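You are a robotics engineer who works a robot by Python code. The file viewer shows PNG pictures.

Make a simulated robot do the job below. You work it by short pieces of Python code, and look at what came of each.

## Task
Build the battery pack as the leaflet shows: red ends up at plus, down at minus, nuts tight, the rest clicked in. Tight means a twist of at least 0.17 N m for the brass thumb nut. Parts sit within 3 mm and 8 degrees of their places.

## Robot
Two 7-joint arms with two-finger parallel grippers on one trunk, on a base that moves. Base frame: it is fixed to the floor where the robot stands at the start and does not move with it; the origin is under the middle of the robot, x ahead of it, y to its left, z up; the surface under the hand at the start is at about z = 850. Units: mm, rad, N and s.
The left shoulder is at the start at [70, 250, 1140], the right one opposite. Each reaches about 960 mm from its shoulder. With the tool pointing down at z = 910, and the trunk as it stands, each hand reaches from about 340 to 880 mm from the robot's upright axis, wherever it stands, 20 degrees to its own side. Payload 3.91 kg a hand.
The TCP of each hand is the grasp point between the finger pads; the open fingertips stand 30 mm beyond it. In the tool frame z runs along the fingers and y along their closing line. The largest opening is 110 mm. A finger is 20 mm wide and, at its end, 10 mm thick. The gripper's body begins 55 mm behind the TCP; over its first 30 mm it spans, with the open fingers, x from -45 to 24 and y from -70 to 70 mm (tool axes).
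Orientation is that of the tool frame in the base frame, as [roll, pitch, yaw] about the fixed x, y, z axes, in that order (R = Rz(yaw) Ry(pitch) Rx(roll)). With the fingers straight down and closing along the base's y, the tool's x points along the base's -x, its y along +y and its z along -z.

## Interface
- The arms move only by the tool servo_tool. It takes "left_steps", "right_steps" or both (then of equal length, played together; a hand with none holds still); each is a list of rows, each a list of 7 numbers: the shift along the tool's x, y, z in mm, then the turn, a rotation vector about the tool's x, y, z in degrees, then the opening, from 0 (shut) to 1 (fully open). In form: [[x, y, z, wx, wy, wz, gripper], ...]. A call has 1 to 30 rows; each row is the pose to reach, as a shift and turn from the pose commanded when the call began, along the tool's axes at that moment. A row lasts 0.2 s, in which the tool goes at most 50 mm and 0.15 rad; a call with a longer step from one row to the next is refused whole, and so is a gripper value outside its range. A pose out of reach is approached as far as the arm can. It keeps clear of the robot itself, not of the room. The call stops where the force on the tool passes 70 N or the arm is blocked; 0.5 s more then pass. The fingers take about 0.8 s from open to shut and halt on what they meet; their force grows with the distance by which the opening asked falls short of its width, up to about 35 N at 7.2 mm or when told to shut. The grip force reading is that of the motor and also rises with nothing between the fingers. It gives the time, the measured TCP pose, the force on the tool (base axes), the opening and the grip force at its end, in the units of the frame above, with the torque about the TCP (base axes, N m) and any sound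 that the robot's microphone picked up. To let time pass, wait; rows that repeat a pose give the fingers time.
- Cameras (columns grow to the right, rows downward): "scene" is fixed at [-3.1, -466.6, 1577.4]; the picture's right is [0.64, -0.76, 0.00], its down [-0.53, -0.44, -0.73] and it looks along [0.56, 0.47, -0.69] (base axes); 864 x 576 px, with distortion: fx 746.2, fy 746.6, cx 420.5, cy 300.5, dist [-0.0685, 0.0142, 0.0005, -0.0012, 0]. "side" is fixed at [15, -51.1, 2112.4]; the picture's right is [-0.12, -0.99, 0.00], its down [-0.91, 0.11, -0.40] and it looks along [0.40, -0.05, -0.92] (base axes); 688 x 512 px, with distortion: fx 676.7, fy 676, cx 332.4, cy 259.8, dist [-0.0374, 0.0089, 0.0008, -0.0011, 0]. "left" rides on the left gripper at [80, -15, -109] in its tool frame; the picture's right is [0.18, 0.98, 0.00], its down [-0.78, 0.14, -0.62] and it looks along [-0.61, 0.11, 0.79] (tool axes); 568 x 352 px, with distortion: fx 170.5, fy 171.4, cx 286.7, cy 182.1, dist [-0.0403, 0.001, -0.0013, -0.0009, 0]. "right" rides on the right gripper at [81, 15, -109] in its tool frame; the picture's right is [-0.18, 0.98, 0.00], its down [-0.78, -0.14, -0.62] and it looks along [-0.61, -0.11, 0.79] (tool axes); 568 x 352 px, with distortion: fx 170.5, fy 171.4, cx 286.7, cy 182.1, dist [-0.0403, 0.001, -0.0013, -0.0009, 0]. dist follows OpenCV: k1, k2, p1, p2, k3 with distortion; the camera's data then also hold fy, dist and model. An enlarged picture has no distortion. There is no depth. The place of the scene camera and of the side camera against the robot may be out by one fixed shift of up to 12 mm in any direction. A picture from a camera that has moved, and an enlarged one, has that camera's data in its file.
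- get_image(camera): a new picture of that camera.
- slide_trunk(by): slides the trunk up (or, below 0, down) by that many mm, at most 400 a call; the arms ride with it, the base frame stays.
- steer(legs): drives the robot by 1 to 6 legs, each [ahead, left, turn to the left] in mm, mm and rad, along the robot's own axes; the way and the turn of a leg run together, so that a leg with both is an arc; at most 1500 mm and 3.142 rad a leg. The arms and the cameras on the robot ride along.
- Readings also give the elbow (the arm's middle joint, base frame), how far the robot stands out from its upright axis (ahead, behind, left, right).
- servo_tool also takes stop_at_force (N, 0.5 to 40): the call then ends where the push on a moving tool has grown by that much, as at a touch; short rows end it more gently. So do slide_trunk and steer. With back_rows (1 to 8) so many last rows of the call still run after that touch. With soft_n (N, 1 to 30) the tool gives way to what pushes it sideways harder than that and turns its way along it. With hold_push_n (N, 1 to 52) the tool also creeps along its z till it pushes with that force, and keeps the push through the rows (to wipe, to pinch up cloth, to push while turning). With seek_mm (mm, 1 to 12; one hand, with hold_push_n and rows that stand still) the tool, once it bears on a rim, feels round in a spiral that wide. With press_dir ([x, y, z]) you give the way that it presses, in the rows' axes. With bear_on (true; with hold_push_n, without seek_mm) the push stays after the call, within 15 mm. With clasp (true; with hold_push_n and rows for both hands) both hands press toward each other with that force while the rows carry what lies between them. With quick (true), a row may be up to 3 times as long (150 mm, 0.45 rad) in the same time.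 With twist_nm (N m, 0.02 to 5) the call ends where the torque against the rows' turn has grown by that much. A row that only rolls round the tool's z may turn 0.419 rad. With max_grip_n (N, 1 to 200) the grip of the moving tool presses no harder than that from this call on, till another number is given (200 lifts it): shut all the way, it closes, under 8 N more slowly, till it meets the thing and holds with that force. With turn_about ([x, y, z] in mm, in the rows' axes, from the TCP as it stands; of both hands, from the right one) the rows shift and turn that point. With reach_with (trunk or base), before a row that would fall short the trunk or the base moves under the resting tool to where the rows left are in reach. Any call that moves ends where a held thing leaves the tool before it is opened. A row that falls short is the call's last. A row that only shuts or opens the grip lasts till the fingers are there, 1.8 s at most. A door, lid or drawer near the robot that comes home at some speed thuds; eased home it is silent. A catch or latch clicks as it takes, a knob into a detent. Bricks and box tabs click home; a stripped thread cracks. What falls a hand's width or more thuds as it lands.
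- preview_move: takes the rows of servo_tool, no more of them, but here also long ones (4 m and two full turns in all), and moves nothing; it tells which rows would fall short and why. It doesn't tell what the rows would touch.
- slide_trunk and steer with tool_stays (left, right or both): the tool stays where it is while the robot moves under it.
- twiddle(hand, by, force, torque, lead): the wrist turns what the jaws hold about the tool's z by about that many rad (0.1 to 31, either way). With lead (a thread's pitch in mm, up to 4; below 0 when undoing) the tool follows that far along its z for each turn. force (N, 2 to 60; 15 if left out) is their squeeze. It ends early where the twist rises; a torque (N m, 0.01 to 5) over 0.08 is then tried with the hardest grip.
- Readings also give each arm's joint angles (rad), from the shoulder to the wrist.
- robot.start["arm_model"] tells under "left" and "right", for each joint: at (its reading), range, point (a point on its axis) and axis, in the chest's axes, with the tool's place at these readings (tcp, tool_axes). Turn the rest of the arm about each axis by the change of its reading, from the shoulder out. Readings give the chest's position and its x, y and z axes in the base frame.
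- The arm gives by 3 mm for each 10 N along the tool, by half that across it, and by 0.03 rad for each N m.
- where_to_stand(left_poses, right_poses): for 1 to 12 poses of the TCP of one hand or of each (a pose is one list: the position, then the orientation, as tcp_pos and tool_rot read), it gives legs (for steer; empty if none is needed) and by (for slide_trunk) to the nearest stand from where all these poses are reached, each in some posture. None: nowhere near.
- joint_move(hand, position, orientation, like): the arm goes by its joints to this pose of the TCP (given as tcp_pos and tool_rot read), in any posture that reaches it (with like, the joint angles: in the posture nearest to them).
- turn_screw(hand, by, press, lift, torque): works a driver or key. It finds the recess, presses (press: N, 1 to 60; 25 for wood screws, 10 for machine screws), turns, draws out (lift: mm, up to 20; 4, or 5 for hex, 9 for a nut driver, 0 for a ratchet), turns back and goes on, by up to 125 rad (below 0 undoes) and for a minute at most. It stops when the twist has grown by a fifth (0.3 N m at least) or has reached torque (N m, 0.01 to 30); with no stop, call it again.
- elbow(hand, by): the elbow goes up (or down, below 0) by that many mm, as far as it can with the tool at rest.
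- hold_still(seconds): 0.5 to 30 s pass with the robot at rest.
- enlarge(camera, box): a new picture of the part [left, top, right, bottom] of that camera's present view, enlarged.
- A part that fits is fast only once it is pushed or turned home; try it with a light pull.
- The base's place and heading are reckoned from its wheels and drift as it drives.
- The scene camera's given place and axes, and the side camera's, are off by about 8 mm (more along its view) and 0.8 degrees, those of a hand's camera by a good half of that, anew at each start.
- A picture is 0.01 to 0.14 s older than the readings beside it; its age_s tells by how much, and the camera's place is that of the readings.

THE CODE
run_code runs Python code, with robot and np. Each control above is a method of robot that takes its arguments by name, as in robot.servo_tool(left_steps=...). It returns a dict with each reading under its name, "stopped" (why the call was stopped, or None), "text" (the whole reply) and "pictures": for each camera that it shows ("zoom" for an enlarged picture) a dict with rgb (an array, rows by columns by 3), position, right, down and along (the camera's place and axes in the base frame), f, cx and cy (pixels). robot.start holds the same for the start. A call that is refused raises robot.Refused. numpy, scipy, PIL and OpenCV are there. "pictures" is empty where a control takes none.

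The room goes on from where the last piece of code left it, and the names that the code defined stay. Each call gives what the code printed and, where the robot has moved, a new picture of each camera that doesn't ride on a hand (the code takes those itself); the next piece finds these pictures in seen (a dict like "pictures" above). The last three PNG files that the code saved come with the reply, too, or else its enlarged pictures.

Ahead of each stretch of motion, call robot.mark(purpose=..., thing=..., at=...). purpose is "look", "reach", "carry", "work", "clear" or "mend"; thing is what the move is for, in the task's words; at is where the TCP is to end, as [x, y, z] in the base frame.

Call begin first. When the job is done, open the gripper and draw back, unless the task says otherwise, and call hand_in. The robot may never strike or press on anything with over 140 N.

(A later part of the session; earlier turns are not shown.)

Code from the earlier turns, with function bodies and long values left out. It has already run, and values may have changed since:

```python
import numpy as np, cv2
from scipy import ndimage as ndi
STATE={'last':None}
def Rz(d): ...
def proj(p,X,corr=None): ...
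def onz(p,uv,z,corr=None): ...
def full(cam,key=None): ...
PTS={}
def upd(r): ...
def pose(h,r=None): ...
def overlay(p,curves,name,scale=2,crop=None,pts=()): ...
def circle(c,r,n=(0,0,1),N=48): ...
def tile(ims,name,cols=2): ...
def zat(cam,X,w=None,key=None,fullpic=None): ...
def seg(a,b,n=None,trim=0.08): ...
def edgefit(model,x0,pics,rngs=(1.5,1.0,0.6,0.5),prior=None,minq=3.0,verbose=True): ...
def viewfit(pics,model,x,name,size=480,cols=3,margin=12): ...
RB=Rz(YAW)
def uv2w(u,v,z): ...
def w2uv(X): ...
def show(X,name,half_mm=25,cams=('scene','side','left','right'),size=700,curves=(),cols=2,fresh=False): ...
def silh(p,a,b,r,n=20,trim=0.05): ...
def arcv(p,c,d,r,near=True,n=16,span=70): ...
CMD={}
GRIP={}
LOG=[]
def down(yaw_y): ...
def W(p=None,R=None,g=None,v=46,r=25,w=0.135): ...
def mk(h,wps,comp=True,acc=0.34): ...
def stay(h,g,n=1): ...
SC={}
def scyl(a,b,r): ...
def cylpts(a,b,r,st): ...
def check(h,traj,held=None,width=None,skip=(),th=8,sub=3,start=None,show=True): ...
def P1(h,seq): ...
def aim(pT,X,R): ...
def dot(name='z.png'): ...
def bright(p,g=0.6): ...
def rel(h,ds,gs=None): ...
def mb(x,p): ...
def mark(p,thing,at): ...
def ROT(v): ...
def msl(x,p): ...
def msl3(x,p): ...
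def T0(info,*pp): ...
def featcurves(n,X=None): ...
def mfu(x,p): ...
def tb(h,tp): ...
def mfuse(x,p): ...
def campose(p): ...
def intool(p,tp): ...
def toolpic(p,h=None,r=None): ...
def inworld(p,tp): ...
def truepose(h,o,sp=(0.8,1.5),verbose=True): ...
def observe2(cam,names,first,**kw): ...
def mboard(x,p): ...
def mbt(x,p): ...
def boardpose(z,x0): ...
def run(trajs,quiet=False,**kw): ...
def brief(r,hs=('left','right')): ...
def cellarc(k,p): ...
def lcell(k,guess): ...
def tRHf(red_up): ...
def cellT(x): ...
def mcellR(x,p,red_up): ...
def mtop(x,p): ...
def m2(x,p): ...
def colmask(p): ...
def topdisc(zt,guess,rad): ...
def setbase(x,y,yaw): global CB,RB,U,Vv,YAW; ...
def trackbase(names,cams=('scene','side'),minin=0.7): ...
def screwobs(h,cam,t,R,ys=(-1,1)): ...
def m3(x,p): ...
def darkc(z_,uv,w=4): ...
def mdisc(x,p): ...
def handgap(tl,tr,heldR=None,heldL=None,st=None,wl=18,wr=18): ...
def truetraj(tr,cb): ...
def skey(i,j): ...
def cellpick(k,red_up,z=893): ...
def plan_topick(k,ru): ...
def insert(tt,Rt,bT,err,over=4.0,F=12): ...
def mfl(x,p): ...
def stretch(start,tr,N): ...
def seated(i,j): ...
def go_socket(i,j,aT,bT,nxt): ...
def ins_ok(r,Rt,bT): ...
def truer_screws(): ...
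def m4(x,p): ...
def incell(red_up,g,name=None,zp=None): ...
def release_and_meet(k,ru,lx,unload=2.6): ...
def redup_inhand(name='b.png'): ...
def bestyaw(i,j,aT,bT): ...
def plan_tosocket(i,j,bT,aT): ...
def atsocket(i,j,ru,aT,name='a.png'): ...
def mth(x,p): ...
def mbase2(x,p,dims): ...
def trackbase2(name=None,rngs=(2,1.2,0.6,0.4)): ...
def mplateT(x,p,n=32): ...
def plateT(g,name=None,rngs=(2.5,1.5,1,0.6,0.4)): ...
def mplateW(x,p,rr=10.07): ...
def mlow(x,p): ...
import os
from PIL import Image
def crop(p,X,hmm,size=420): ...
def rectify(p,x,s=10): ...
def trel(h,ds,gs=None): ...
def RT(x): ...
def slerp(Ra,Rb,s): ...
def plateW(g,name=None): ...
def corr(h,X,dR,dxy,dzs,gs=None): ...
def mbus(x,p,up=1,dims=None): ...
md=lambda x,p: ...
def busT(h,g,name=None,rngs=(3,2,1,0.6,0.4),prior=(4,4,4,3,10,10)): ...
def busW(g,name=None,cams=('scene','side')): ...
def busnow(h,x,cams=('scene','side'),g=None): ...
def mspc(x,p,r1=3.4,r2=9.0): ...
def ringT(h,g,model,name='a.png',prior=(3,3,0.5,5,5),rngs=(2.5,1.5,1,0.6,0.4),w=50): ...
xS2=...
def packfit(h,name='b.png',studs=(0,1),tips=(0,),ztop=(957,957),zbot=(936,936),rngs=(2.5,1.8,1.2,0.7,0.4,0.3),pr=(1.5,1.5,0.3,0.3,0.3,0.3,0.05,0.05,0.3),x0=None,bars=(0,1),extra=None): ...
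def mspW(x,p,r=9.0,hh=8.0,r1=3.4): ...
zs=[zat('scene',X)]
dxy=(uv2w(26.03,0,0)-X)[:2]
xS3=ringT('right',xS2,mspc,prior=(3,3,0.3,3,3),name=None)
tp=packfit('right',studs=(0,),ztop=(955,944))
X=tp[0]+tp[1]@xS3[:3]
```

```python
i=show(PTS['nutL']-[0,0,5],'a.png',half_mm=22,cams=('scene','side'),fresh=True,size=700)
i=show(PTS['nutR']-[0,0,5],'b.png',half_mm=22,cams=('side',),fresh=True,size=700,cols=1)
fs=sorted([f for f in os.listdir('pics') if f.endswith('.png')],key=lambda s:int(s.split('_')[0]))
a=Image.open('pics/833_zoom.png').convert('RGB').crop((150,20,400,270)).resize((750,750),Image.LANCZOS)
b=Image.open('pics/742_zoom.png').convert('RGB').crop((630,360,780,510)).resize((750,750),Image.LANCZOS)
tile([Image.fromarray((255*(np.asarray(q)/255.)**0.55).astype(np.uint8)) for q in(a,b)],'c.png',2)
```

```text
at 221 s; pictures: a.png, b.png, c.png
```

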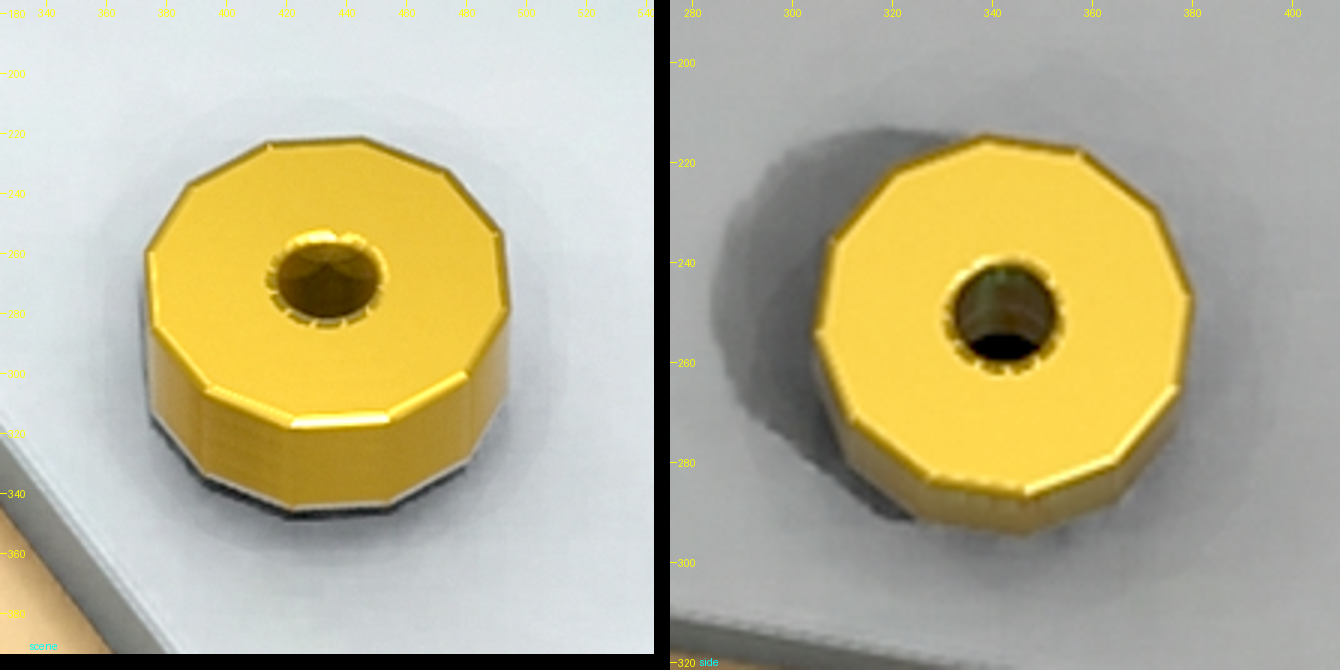

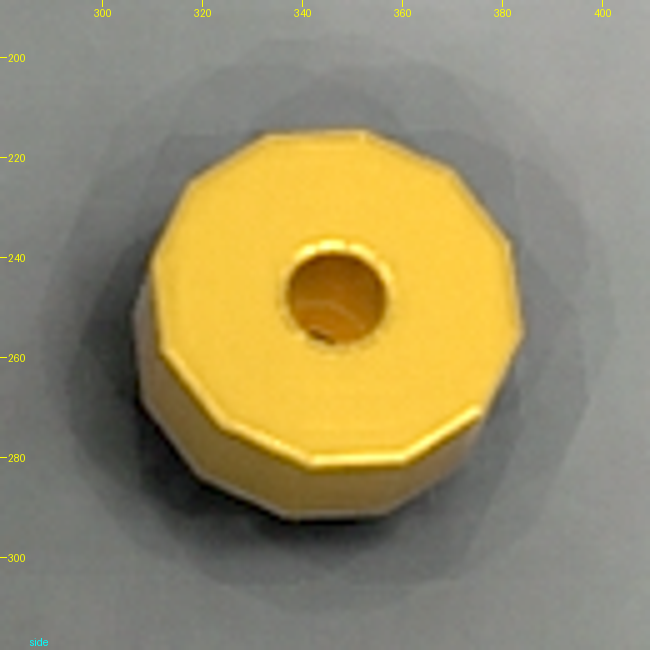

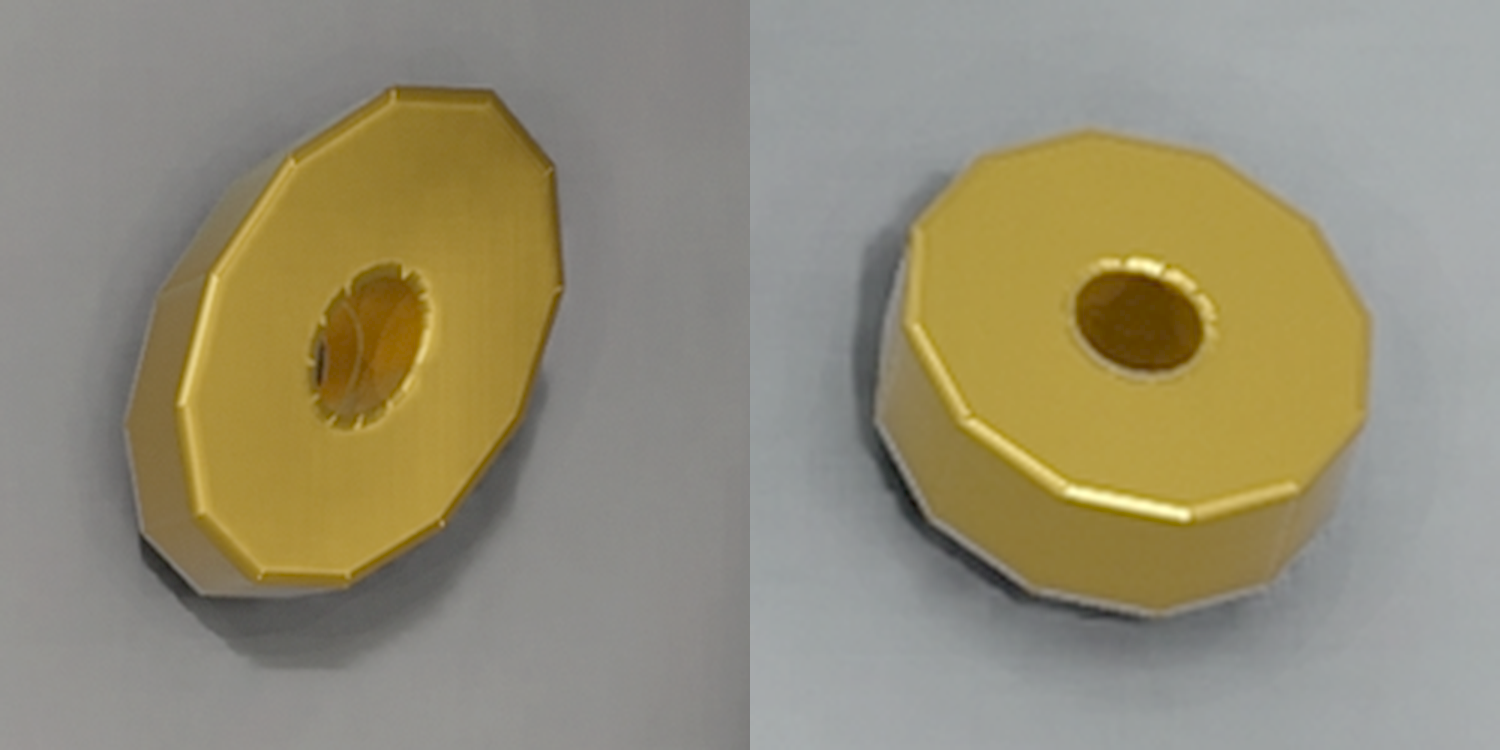

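```python
NR=12.2
def mnut(x,p,up=1,r=None,hole=True):
    """x: top centre, heading of a flat's normal, tilts"""
    c=np.array(x[:3]); R=RT(x); r=r or NR; cv=[]
    V=[c+R@[r/np.cos(np.pi/12)*np.cos(np.radians(15+30*k)),r/np.cos(np.pi/12)*np.sin(np.radians(15+30*k)),0] for k in range(13)]
    cv=[seg(V[k],V[k+1],6,0.08) for k in range(12)]
    if hole: cv.append(circle(c,3.25,R[:,2],N=24))
    return cv
def nutphase(zs,X,r=12.0):
    best=[]
    for ph_ in range(0,30,2):
        s=0
        for z in zs:
            im=cv2.GaussianBlur(z['rgb'].astype(np.float32),(0,0),0.8); y=(im[...,0]+im[...,1])/2-im[...,2]
            a=np.concatenate(mnut(np.r_[X,ph_,0,0],z,r=r-0.3,hole=False)); b=np.concatenate(mnut(np.r_[X,ph_,0,0],z,r=r+0.3,hole=False))
            ua,ub=proj(z,a),proj(z,b)
            s+=np.abs(ndi.map_coordinates(y,ua[:,::-1].T,order=1)-ndi.map_coordinates(y,ub[:,::-1].T,order=1)).sum()
        best.append((s,ph_))
    return max(best)[1],best
NUT={}
for n,cams in(('nutL',('scene','side')),('nutR',('side',))):
    zs=[zat(c,PTS[n]) for c in cams]; p0,b=nutphase(zs,PTS[n]); print(n,p0)
    m_=lambda x,p: mnut(x[:6],p,r=x[6])
    x=edgefit(m_,list(PTS[n])+[p0,0,0,12.0],zs,rngs=(0.8,0.5,0.4),prior=[1,1,0.02,5,0.02,0.02,0.5]); NUT[n]=x
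    viewfit(zs,m_,x,{'nutL':'a.png','nutR':'b.png'}[n],500,2,margin=20)
```

```text
nutL 14
fit [ 424.8  -106.28  873.68   14.28    0.     -0.     11.96] n 194 med px 0.44 inl 0.94
nutR 26
fit [ 514.45 -319.49  873.62   26.06    0.      0.     12.07] n 97 med px 0.1 inl 1.0
at 221 s; pictures: a.png, b.png
```

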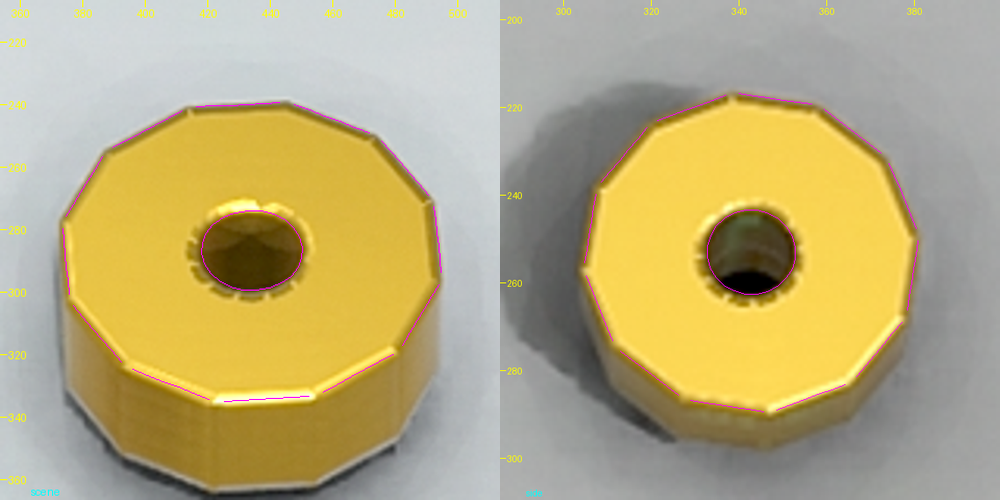

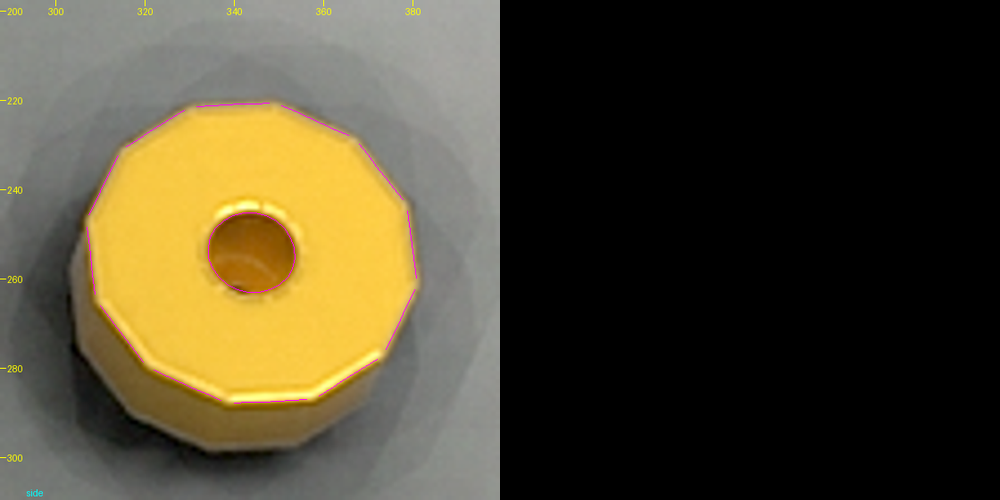

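```python
NR=12.0
SC['spR']=scyl(uv2w(26.03,0,934.4),uv2w(26.03,0,942.4),9)
t0,R0=CMD['right']; pnR=np.r_[NUT['nutR'][:2],892.3]; RnR=down(NUT['nutR'][3]+150)
cbR=(np.array([-3.2,4.0,6.0]),ROT([4,0,3])); tt=t0+cbR[0]
G0=GRIP['right']; GRIP['right']=26
trB=mk('right',[W(tt+[0,0,32],R0,28,v=22,r=10),W(pnR+[0,-2,100],slerp(R0,RnR,0.8),36,v=40,r=25),W(pnR+[0,0,45],RnR,36,v=34,r=15),W(pnR+[0,0,16],RnR,36,v=20)],comp=cbR)
GRIP['right']=G0
print(len(trB)); check('right',truetraj(trB,cbR),start=(tt,R0,26))
check('right',[(pnR,RnR,36)],start=(pnR+[0,0,16],RnR,36))
```

```text
8
clear right 8 rows: [((-1.9, 0), ('fing', 'busR')), ((3.0, 0), ('fing', 'spR')), ((7.4, 7), ('fing', 'nutR')), ((7.5, 0), ('fing', 'busL')), ((7.5, 0), ('fing', 'c_k2l')), ((7.5, 0), ('fing', 'c_k3l')), ((7.6, 0), ('fing', 'c_k2r')), ((7.6, 0), ('fing', 'c_k3r'))]
clear right 1 rows: [((2.3, 0), ('fing', 'mat')), ((4.9, 0), ('body', 'busR')), ((5.5, 0), ('fing', 'nutR'))]
at 221 s; pictures: none, as the robot has not moved
```

```python
mark('clear','spacer',tt); r=run({'right':stay('right',26,1)},quiet=True); print(r['stopped'],r['right_opening'])
def nutT(h,g,name='a.png',prior=(3,3,1.5,3,0.3,0.3),rngs=(2,1.3,0.8,0.5,0.4)):
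    return ringT(h,g,mnut,name,prior=prior,rngs=rngs,w=55)
if r['right_opening']>22:
    mark('reach','brass thumb nut',pnR)
    r=run({'right':trB})
    if not r['stopped']:
        t,R=pose('right'); g=np.r_[(NUT['nutR'][:3]-t)@R,0,0,0]; print(g); xN=nutT('right',g)
        i=show(uv2w(26,0,942),'b.png',half_mm=35,cams=('scene','side'),fresh=True,size=560,curves=[circle(uv2w(26.03,0,942.4),9),circle(uv2w(26.03,0,957.8),2)])
```

```text
None 26.1
right t [ 517.1 -317.8  905.3] bias [-0.55  5.69  3.  ] [ 6.  -0.6 -2.4] F [-0.7, 0.5, -0.1] T [0.01, 0.02, 0.0] op 35.2 gf 0.0 q [-0.9  2.2  0.6  2.   1.8 -1.1 -0.6]
t=224.0 []
[ 1.94  2.53 31.68  0.    0.    0.  ]
fit [ 0.27  1.93 35.35 -0.33 -0.01 -0.02] n 87 med px 0.82 inl 0.75
at 224 s; pictures: scene, side, a.png, b.png
```

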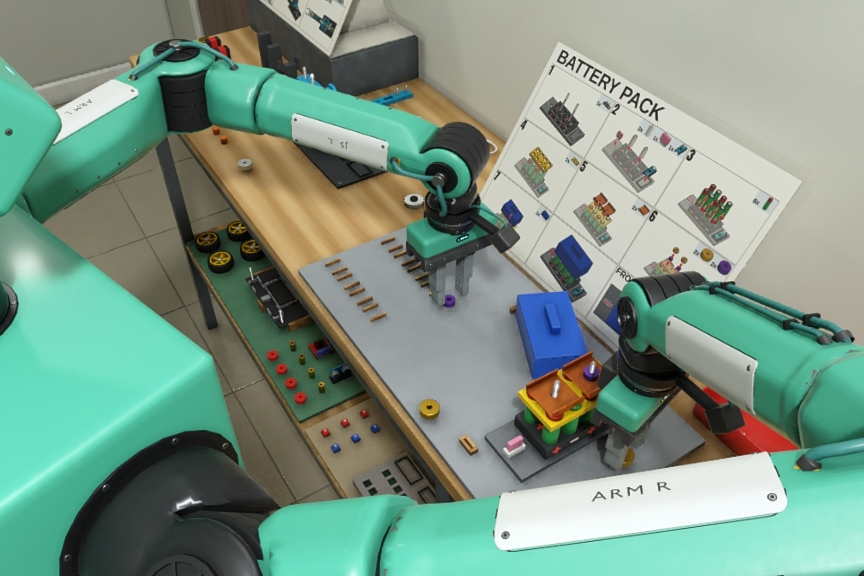

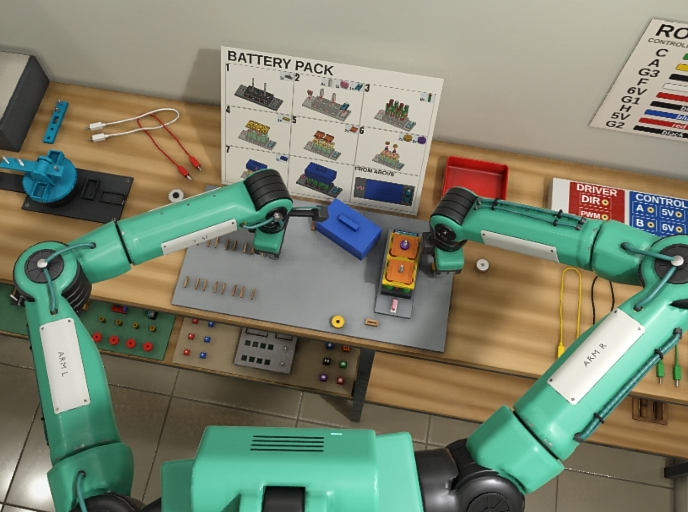

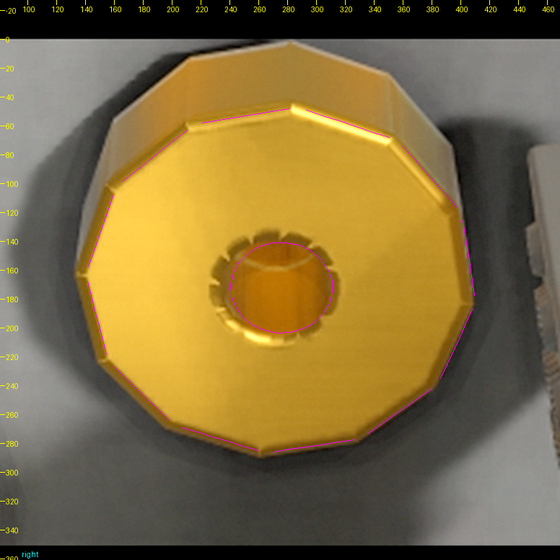

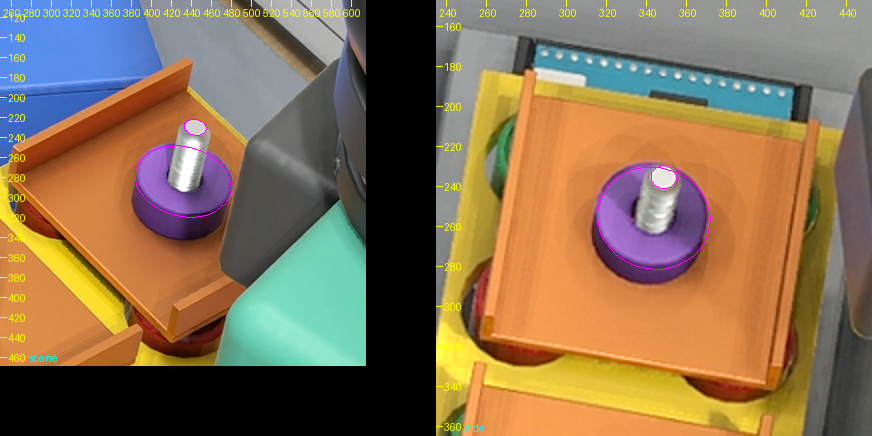

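```python
r=run({'right':trel('right',[[1.6,1.8,4],[2.0,2.2,9.5],[2.0,2.2,12.8],[2.0,2.2,12.8],[2.0,2.2,12.8]],[35,35,35,0,0])},max_grip_n=18)
if not r['stopped']:
    t,R=pose('right'); g=np.r_[(NUT['nutR'][:3]-t)@R,0,0,0]; print(g); g[1]=0
    m_=lambda x,p: mnut(x[:6],p,r=x[6])
    xN=ringT('right',list(g)+[12],m_,prior=(3,3,0.02,3,0.05,0.05,0.5),rngs=(2,1.3,0.8,0.5,0.4),w=55)
```

```text
right t [ 514.6 -320.9  893.2] bias [-0.71  4.47  3.69] [6.1 1.5 6.6] F [-0.4, 1.3, 0.5] T [-0.03, 0.0, 0.01] op 23.1 gf 17.2 q [-1.   2.2  0.6  2.   1.7 -1.  -0.6]
t=226.0 []
[-1.36  0.21 19.59  0.    0.    0.  ]
fit [-1.21  0.04 19.59  0.94  0.   -0.   11.69] n 89 med px 0.96 inl 0.6
at 226 s; pictures: scene, side, a.png
```

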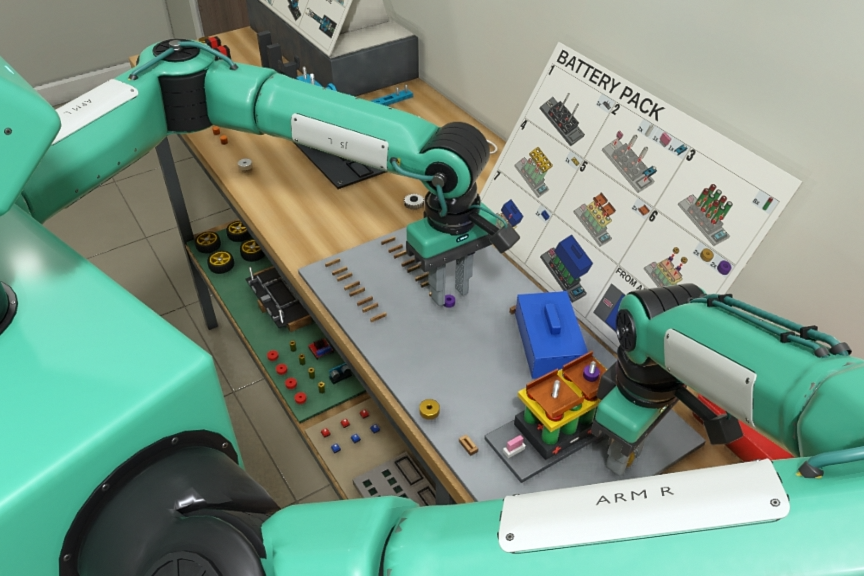

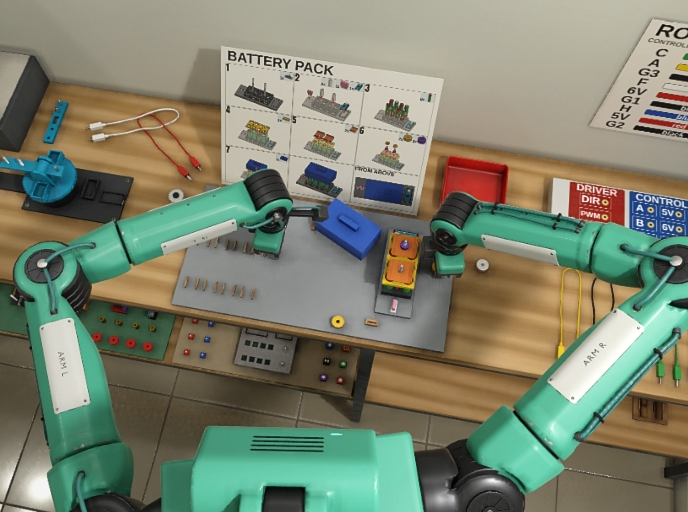

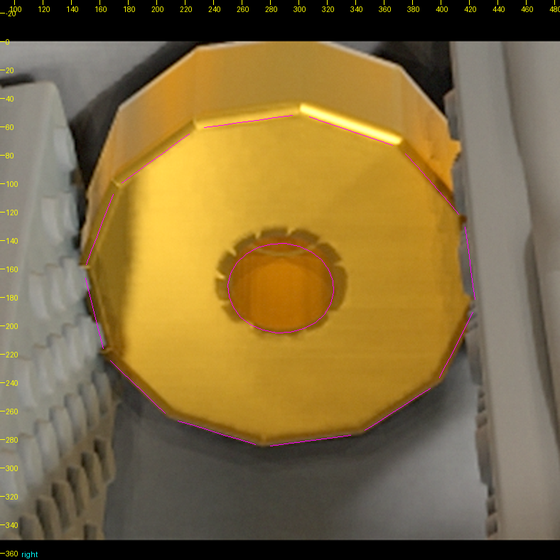

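```python
xN=np.array([-0.85,0.04,19.6]); SC.pop('nutR',None); t0,R0=CMD['right']
Rh=RnR; ph=aim(xN,uv2w(26.03,0,975.8),Rh)
cbR=(np.array([-2.8,4.4,5.6]),ROT([5,1,3])); tt=t0+np.array([-0.7,4,3.5])
held=cylpts([0,0,0],[0,0,14],12.4,3)+xN
pre=rel('right',[[0,0,2],[0,0,10]]); C0=CMD['right']; CMD['right']=(pre[-1][0],pre[-1][1])
trB=pre+mk('right',[W(np.r_[tt[:2]*0.93+ph[:2]*0.07,1003],Rh,None,v=34,r=24),W(ph+[0,0,9],Rh,None,v=30,r=8),W(ph,Rh,None,v=10)],comp=cbR); CMD['right']=C0
print(len(trB)); check('right',truetraj(trB,cbR),held=held,width=24,start=(tt,R0,0))
mark('carry','brass thumb nut',ph-[0,0,8])
r=run({'right':trB})
if not r['stopped']:
    tp=packfit('right',ztop=(955,946),zbot=(936,944),studs=(0,),rngs=(1.5,1.0,0.6,0.4,0.3),x0=[-0.3,-0.9,0]+[0]*9); X=tp[0]+tp[1]@xN; print(w2uv(X))
    zs=[zat('scene',X)]
    hd=np.degrees(np.arctan2(tp[1][1,1],tp[1][0,1]))
    overlay(bright(zs[0]),mnut(np.r_[X,hd,0,0],zs[0])+silh(zs[0],uv2w(26.03,0,943),uv2w(26.03,0,957),3),'a.png',scale=3,crop=(320,190,560,430))
```

```text
10
clear right 10 rows: [((0.7, 0), ('held', 'mat')), ((3.9, 9), ('held', 'stud2')), ((4.3, 0), ('fing', 'mat')), ((6.9, 0), ('body', 'busR'))]
right t [ 539.6 -250.8  993.4] bias [-2.39  4.06  3.6 ] [7.1 2.5 6.6] F [0.3, 0.2, -1.3] T [-0.01, 0.02, 0.0] op 23.1 gf 16.4 q [-0.9  2.4  0.8  1.9  2.  -1.2 -0.6]
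t=228.5 []
fit [-0.39 -0.07 -0.19  0.   -0.14  0.04  0.08 -0.17 -0.2  -0.15 -0.22 -0.18] n 280 med px 0.36 inl 0.98
true [ 539.31 -250.77  993.12] -read [-0.29  0.03 -0.28] -cmd [-2.69  4.09  3.32] [6.9 2.  6.6]
[ 26.2   -0.24 973.52]
at 228 s; pictures: scene, side, b.png, a.png
```

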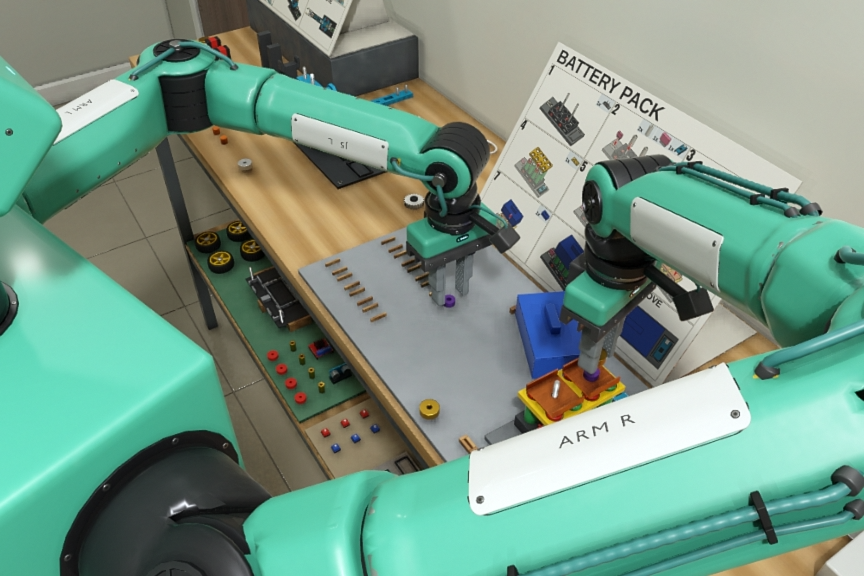

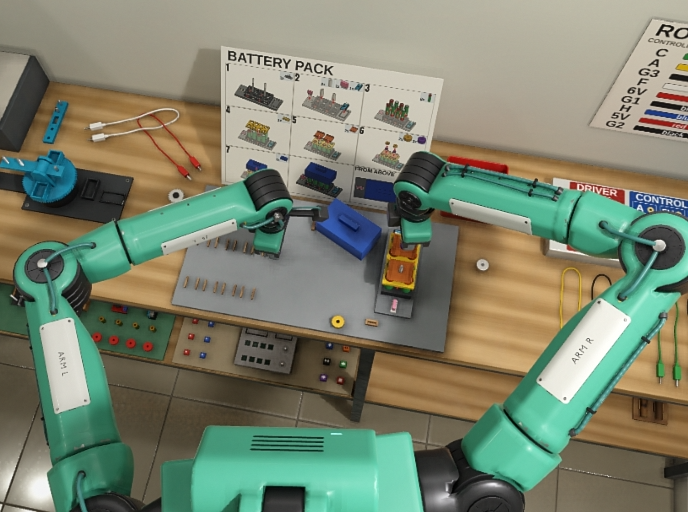

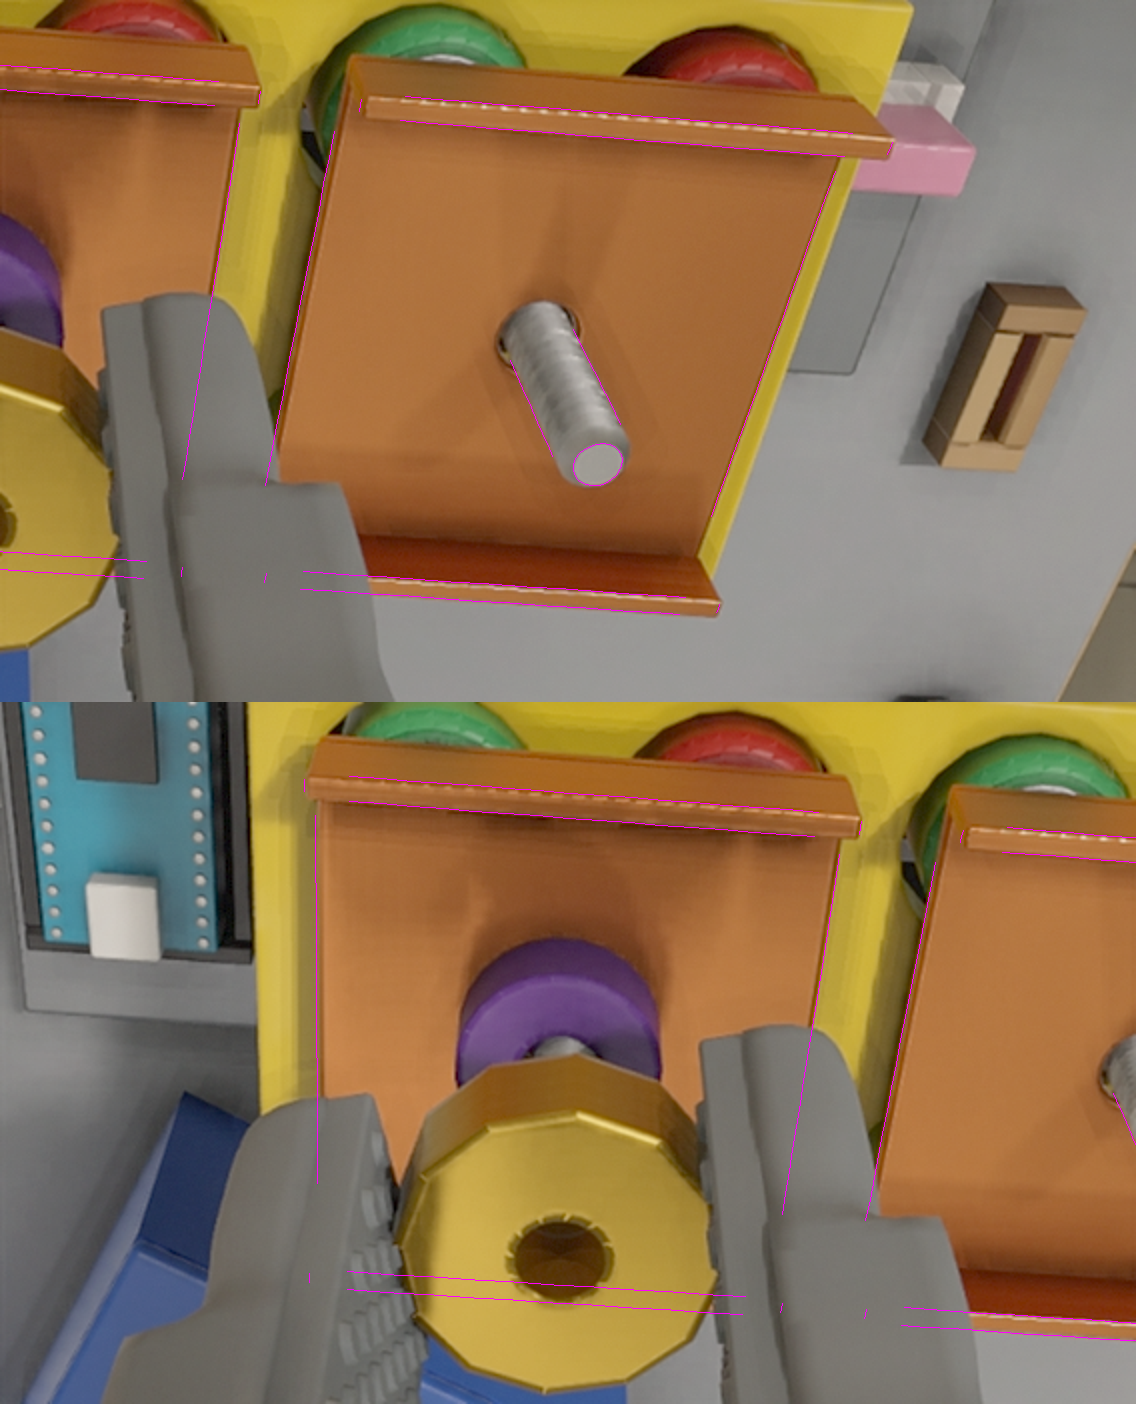

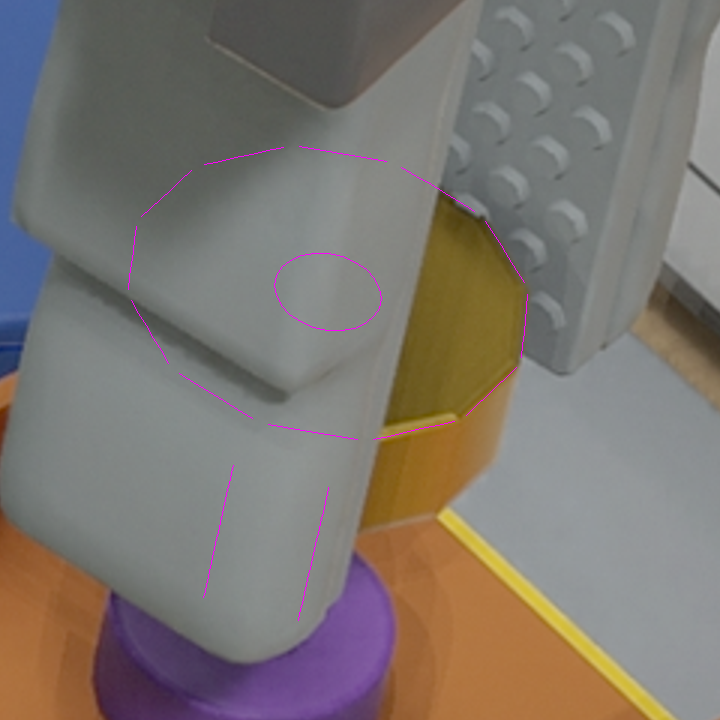

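```python
dxy=(uv2w(26.03,0,0)-X)[:2]
z0=pose('right')[0][2]
r=run({'right':corr('right',X,Rz(0),dxy,[-1.5,-3.5,-6,-9,-12,-15,-18])},stop_at_force=3.5)
print('went down',z0-pose('right')[0][2])
tp=packfit('right',ztop=(955,946),zbot=(936,944),studs=(0,),rngs=(1.5,1.0,0.6,0.4,0.3),x0=[-0.3,-0.5,0]+[0]*9); X=tp[0]+tp[1]@xN; print(w2uv(X))
```

```text
right t [ 539.5 -250.3  980.8] bias [-2.4   4.28  3.72] [7.1 2.5 6.6] F [-1.8, -0.4, 0.4] T [0.0, 0.01, -0.01] op 22.3 gf 17.1 q [-0.9  2.4  0.8  1.9  1.9 -1.2 -0.6]
t=230.4 ["stopped in row 7 (right hand): the force on the tool changed by as much as was asked; the commanded pose now lies on the row's line, as far along as the tool got"]
went down 12.600000000000023
fit [-0.61  0.29  0.15  0.04 -0.13  0.04  0.09 -0.12 -0.22 -0.39 -0.08  0.19] n 287 med px 0.32 inl 0.97
true [ 539.04 -250.16  980.66] -read [-0.46  0.14 -0.14] -cmd [-2.87  4.41  3.58] [6.4 2.6 7. ]
[ 25.75   0.24 961.06]
at 230 s; pictures: scene, side, b.png
```

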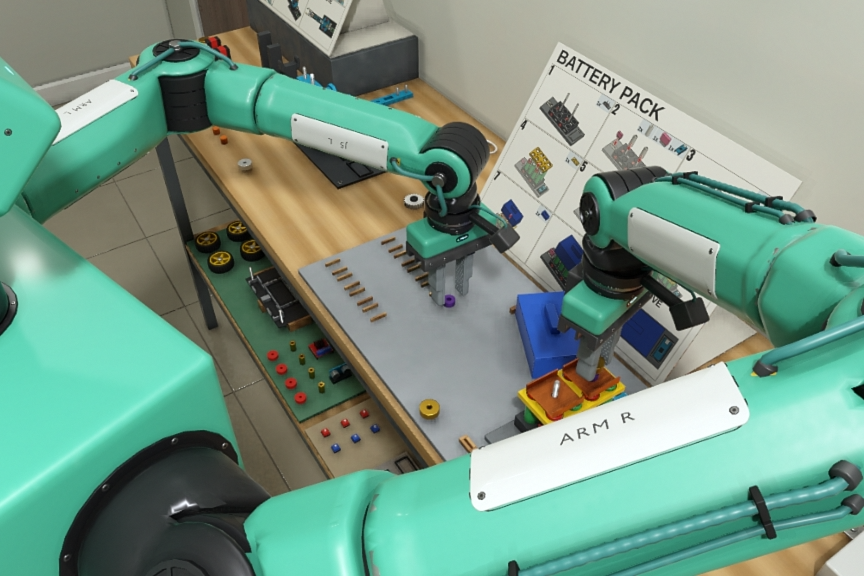

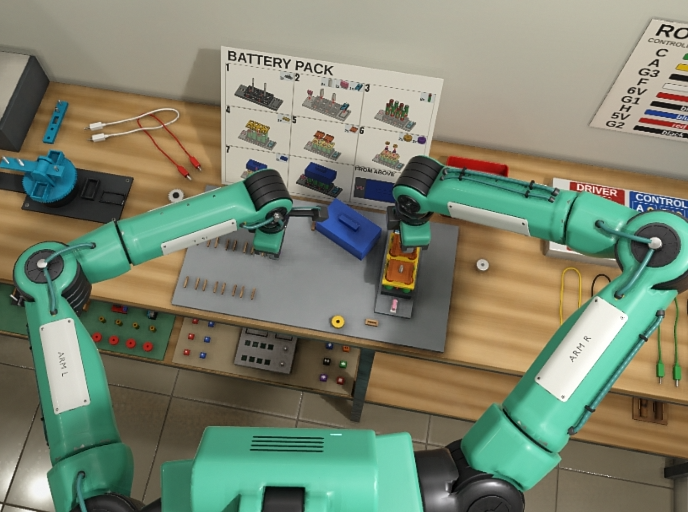

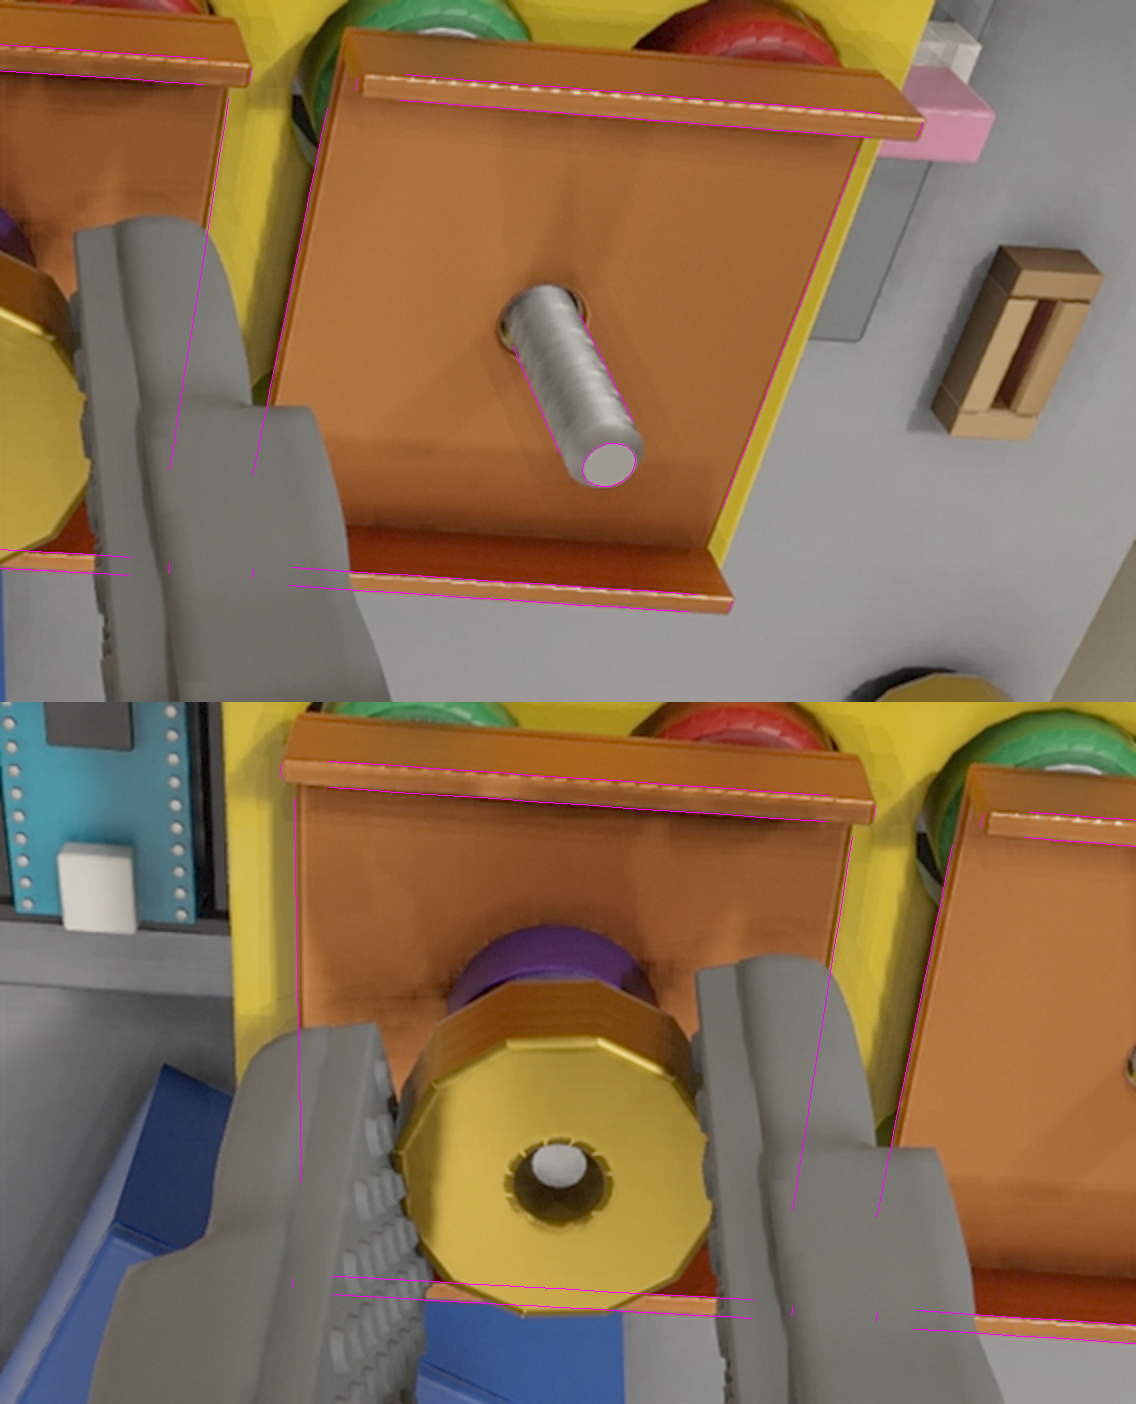

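```python
def nutW(u,z,cams=('scene',),hand='right',tp=None,name='a.png'):
    """height and phase of the nut on the stud at u"""
    X=uv2w(u,0,z); zs=[zat(c,X) for c in cams]
    if tp is not None: zs.append(inworld(zat(hand,X,60),tp))
    p0,b=nutphase(zs[-1:],X)
    m_=lambda x,p: mnut(x[:6],p,r=11.85)
    x=edgefit(m_,list(X)+[p0,0,0],zs,rngs=(1.5,1,0.6,0.4),prior=[0.02,0.02,3,5,0.02,0.02])
    if name: viewfit(zs,m_,x,name,500,2,margin=50)
    return x
xn0=nutW(26.03,961,tp=tp)
mark('work','brass thumb nut',pose('right')[0]-[0,0,4])
r=upd(robot.twiddle(hand='right',by=6.3,lead=1.0)); LOG.append(r['text']); print(r['text'])
```

```text
fit [ 539.21 -249.82  960.59   18.04    0.     -0.  ] n 119 med px 0.97 inl 0.62
time: 246.7
left_tcp_pos: [593.4, -2.9, 904.7]
left_tool_rot: [3.139, 0.001, -1.884]
left_wrist_force: [-0.1, -0.4, -0.4]
left_mean force: [0.11, 0.29, -0.19]
left_ft_torque: [-0.02, 0.01, 0.0]
left_opening: 28.1
left_grasp_force: 0.1
left_joint angles: [1.559, 0.286, -1.658, 1.553, -1.583, 1.48, -0.614]
left_elbow: [457.4, 343.0, 1129.8]
right_tcp_pos: [538.8, -248.0, 979.5]
right_tool_rot: [3.14, 0.005, 1.483]
right_wrist_force: [-0.3, -1.3, -0.8]
right_mean force: [-0.12, 0.0, -0.15]
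right_ft_torque: [0.03, -0.01, 0.03]
right_opening: 35.9
right_grasp_force: 0.0
right_joint angles: [-0.738, 2.557, 0.538, 1.951, 2.121, -0.963, 2.487]
right_elbow: [310.6, -462.1, 1373.6]
trunk travel left (down, up): [-572.0, 368.0]
robot x, y, heading: [1.3, -0.7, -0.002]
stands out: [653.0, 290.0, 411.0, 548.0]
chest position: [4.3, -0.7, 1134.8]
chest axes: [[1.0, 0.0, -0.0042], [0.0, 1.0, 0.0008], [0.0042, -0.0008, 1.0]]
fingers rolled: 6.301
strokes: 3
at 247 s; pictures: scene, side, a.png
```

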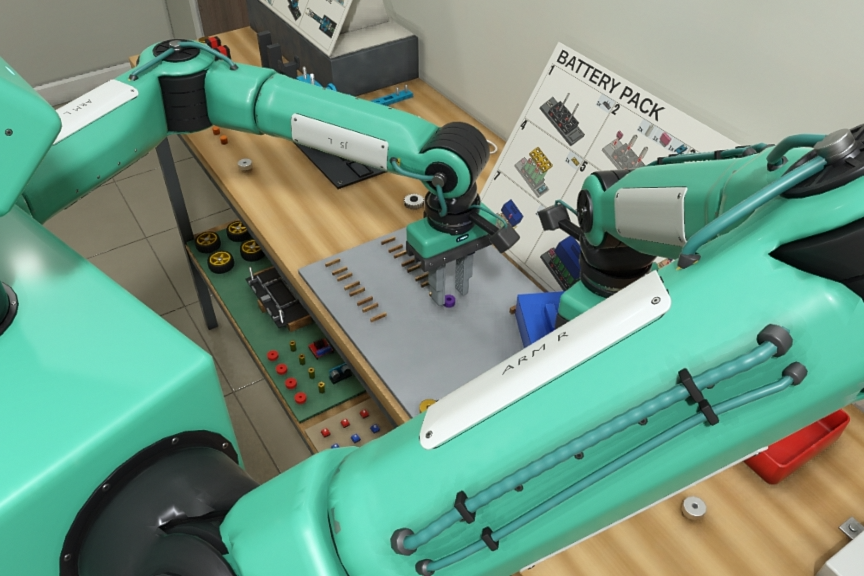

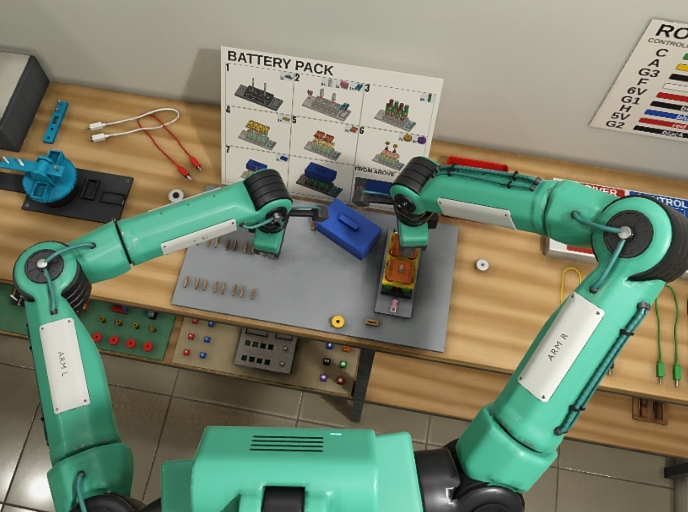

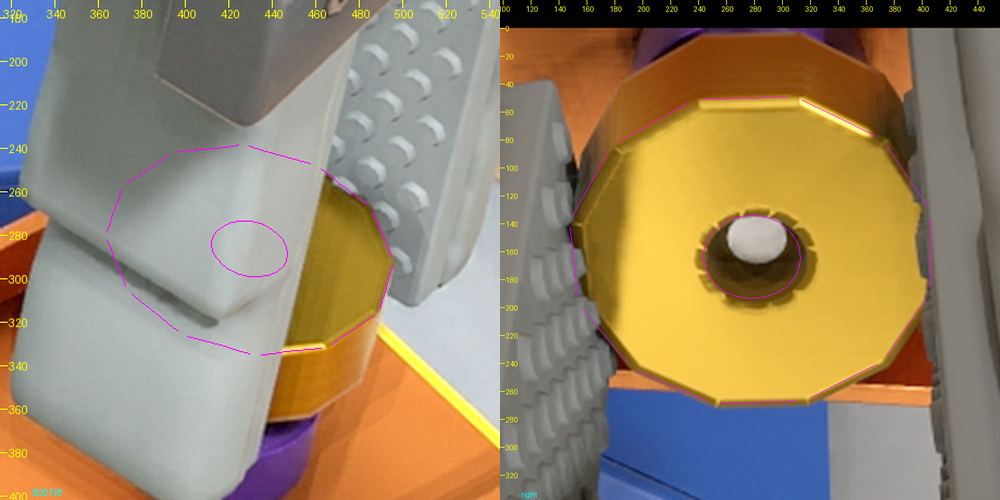

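```python
def resync(h,b=(0,0,0)):
    t,R=pose(h); CMD[h]=(t-np.asarray(b,float),R); GRIP[h]=STATE['last'][h+'_opening']
resync('right')
def nutdepth(h,u,name='a.png',d0=2.0):
    """nut top over the stud tip, from the hand camera"""
    fp=full(h); tc,Rc=campose(fp); tr,Rr=pose(h); t=(tc+tr)/2; R=slerp(Rc,Rr,0.5)
    z=inworld(zat(h,uv2w(u,0,958),50,fullpic=fp),(t,R)); S=uv2w(u,0,957.8)
    # stud tip: the bright disc
    im=cv2.GaussianBlur(z['rgb'].astype(np.float32),(0,0),1.0); sat=im.min(2)/(im.max(2)+1); m=(sat>0.78)&(im.max(2)>90)
    lab,n=ndi.label(m); u0,v0=proj(z,S); best=None
    for k in range(1,n+1):
        a=(lab==k).sum()
        if 250<a<4000:
            cy,cx=ndi.center_of_mass(lab==k); d=np.hypot(cx-u0,cy-v0)
            if d<40 and(best is None or d<best[0]): best=(d,cx,cy,a)
    S1=onz(z,np.array(best[1:3]),957.8) if best else S
    xs=edgefit(lambda x,p:[circle(np.r_[x[:2],957.8],2.0,N=32)],list(S1[:2]),[z],rngs=(0.6,0.4,0.3),prior=[2,2],verbose=False)
    res=[]
    for d in np.arange(-3,5,0.5):
        p0,b=nutphase([z],np.r_[xs[:2],957.8+d],r=11.9); res.append((max(b)[0],d,p0))
    _,d,p0=max(res)
    m_=lambda x,p: mnut(np.r_[xs[:2],x[0],x[1],0,0],p,r=x[2],hole=False)
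    x=edgefit(m_,[957.8+d,p0,11.9],[z],rngs=(0.7,0.5,0.3),prior=[2,4,0.3],verbose=False)
    if name: viewfit([z],lambda x,p:m_(x,p)+[circle(np.r_[xs[:2],957.8],2.0)],x,name,560,1,margin=50)
    print('stud seen at',w2uv(np.r_[xs[:2],957.8]),'nut top %.2f phase %.1f r %.2f'%tuple(x)); return x,xs
a=nutdepth('right',26.03)
tp=packfit('right',ztop=(955,946),zbot=(936,944),studs=(0,),rngs=(1.5,1.0,0.6,0.4,0.3),x0=[-0.3,-0.5,0]+[0]*9); print(w2uv(tp[0]))
```

```text
stud seen at [ 25.32   0.61 957.8 ] nut top 959.55 phase 17.0 r 12.09
fit [ 0.66 -0.51  0.53 -0.   -0.03  0.02  0.11 -0.32 -0.31  0.08 -0.27  0.07] n 282 med px 0.41 inl 0.94
true [ 538.89 -249.28  980.25] -read [ 0.09 -1.28  0.75] -cmd [ 0.09 -1.28  0.75] [-0.1  0.5  0.4]
[ 25.63   0.21 980.25]
at 247 s; pictures: a.png, b.png
```

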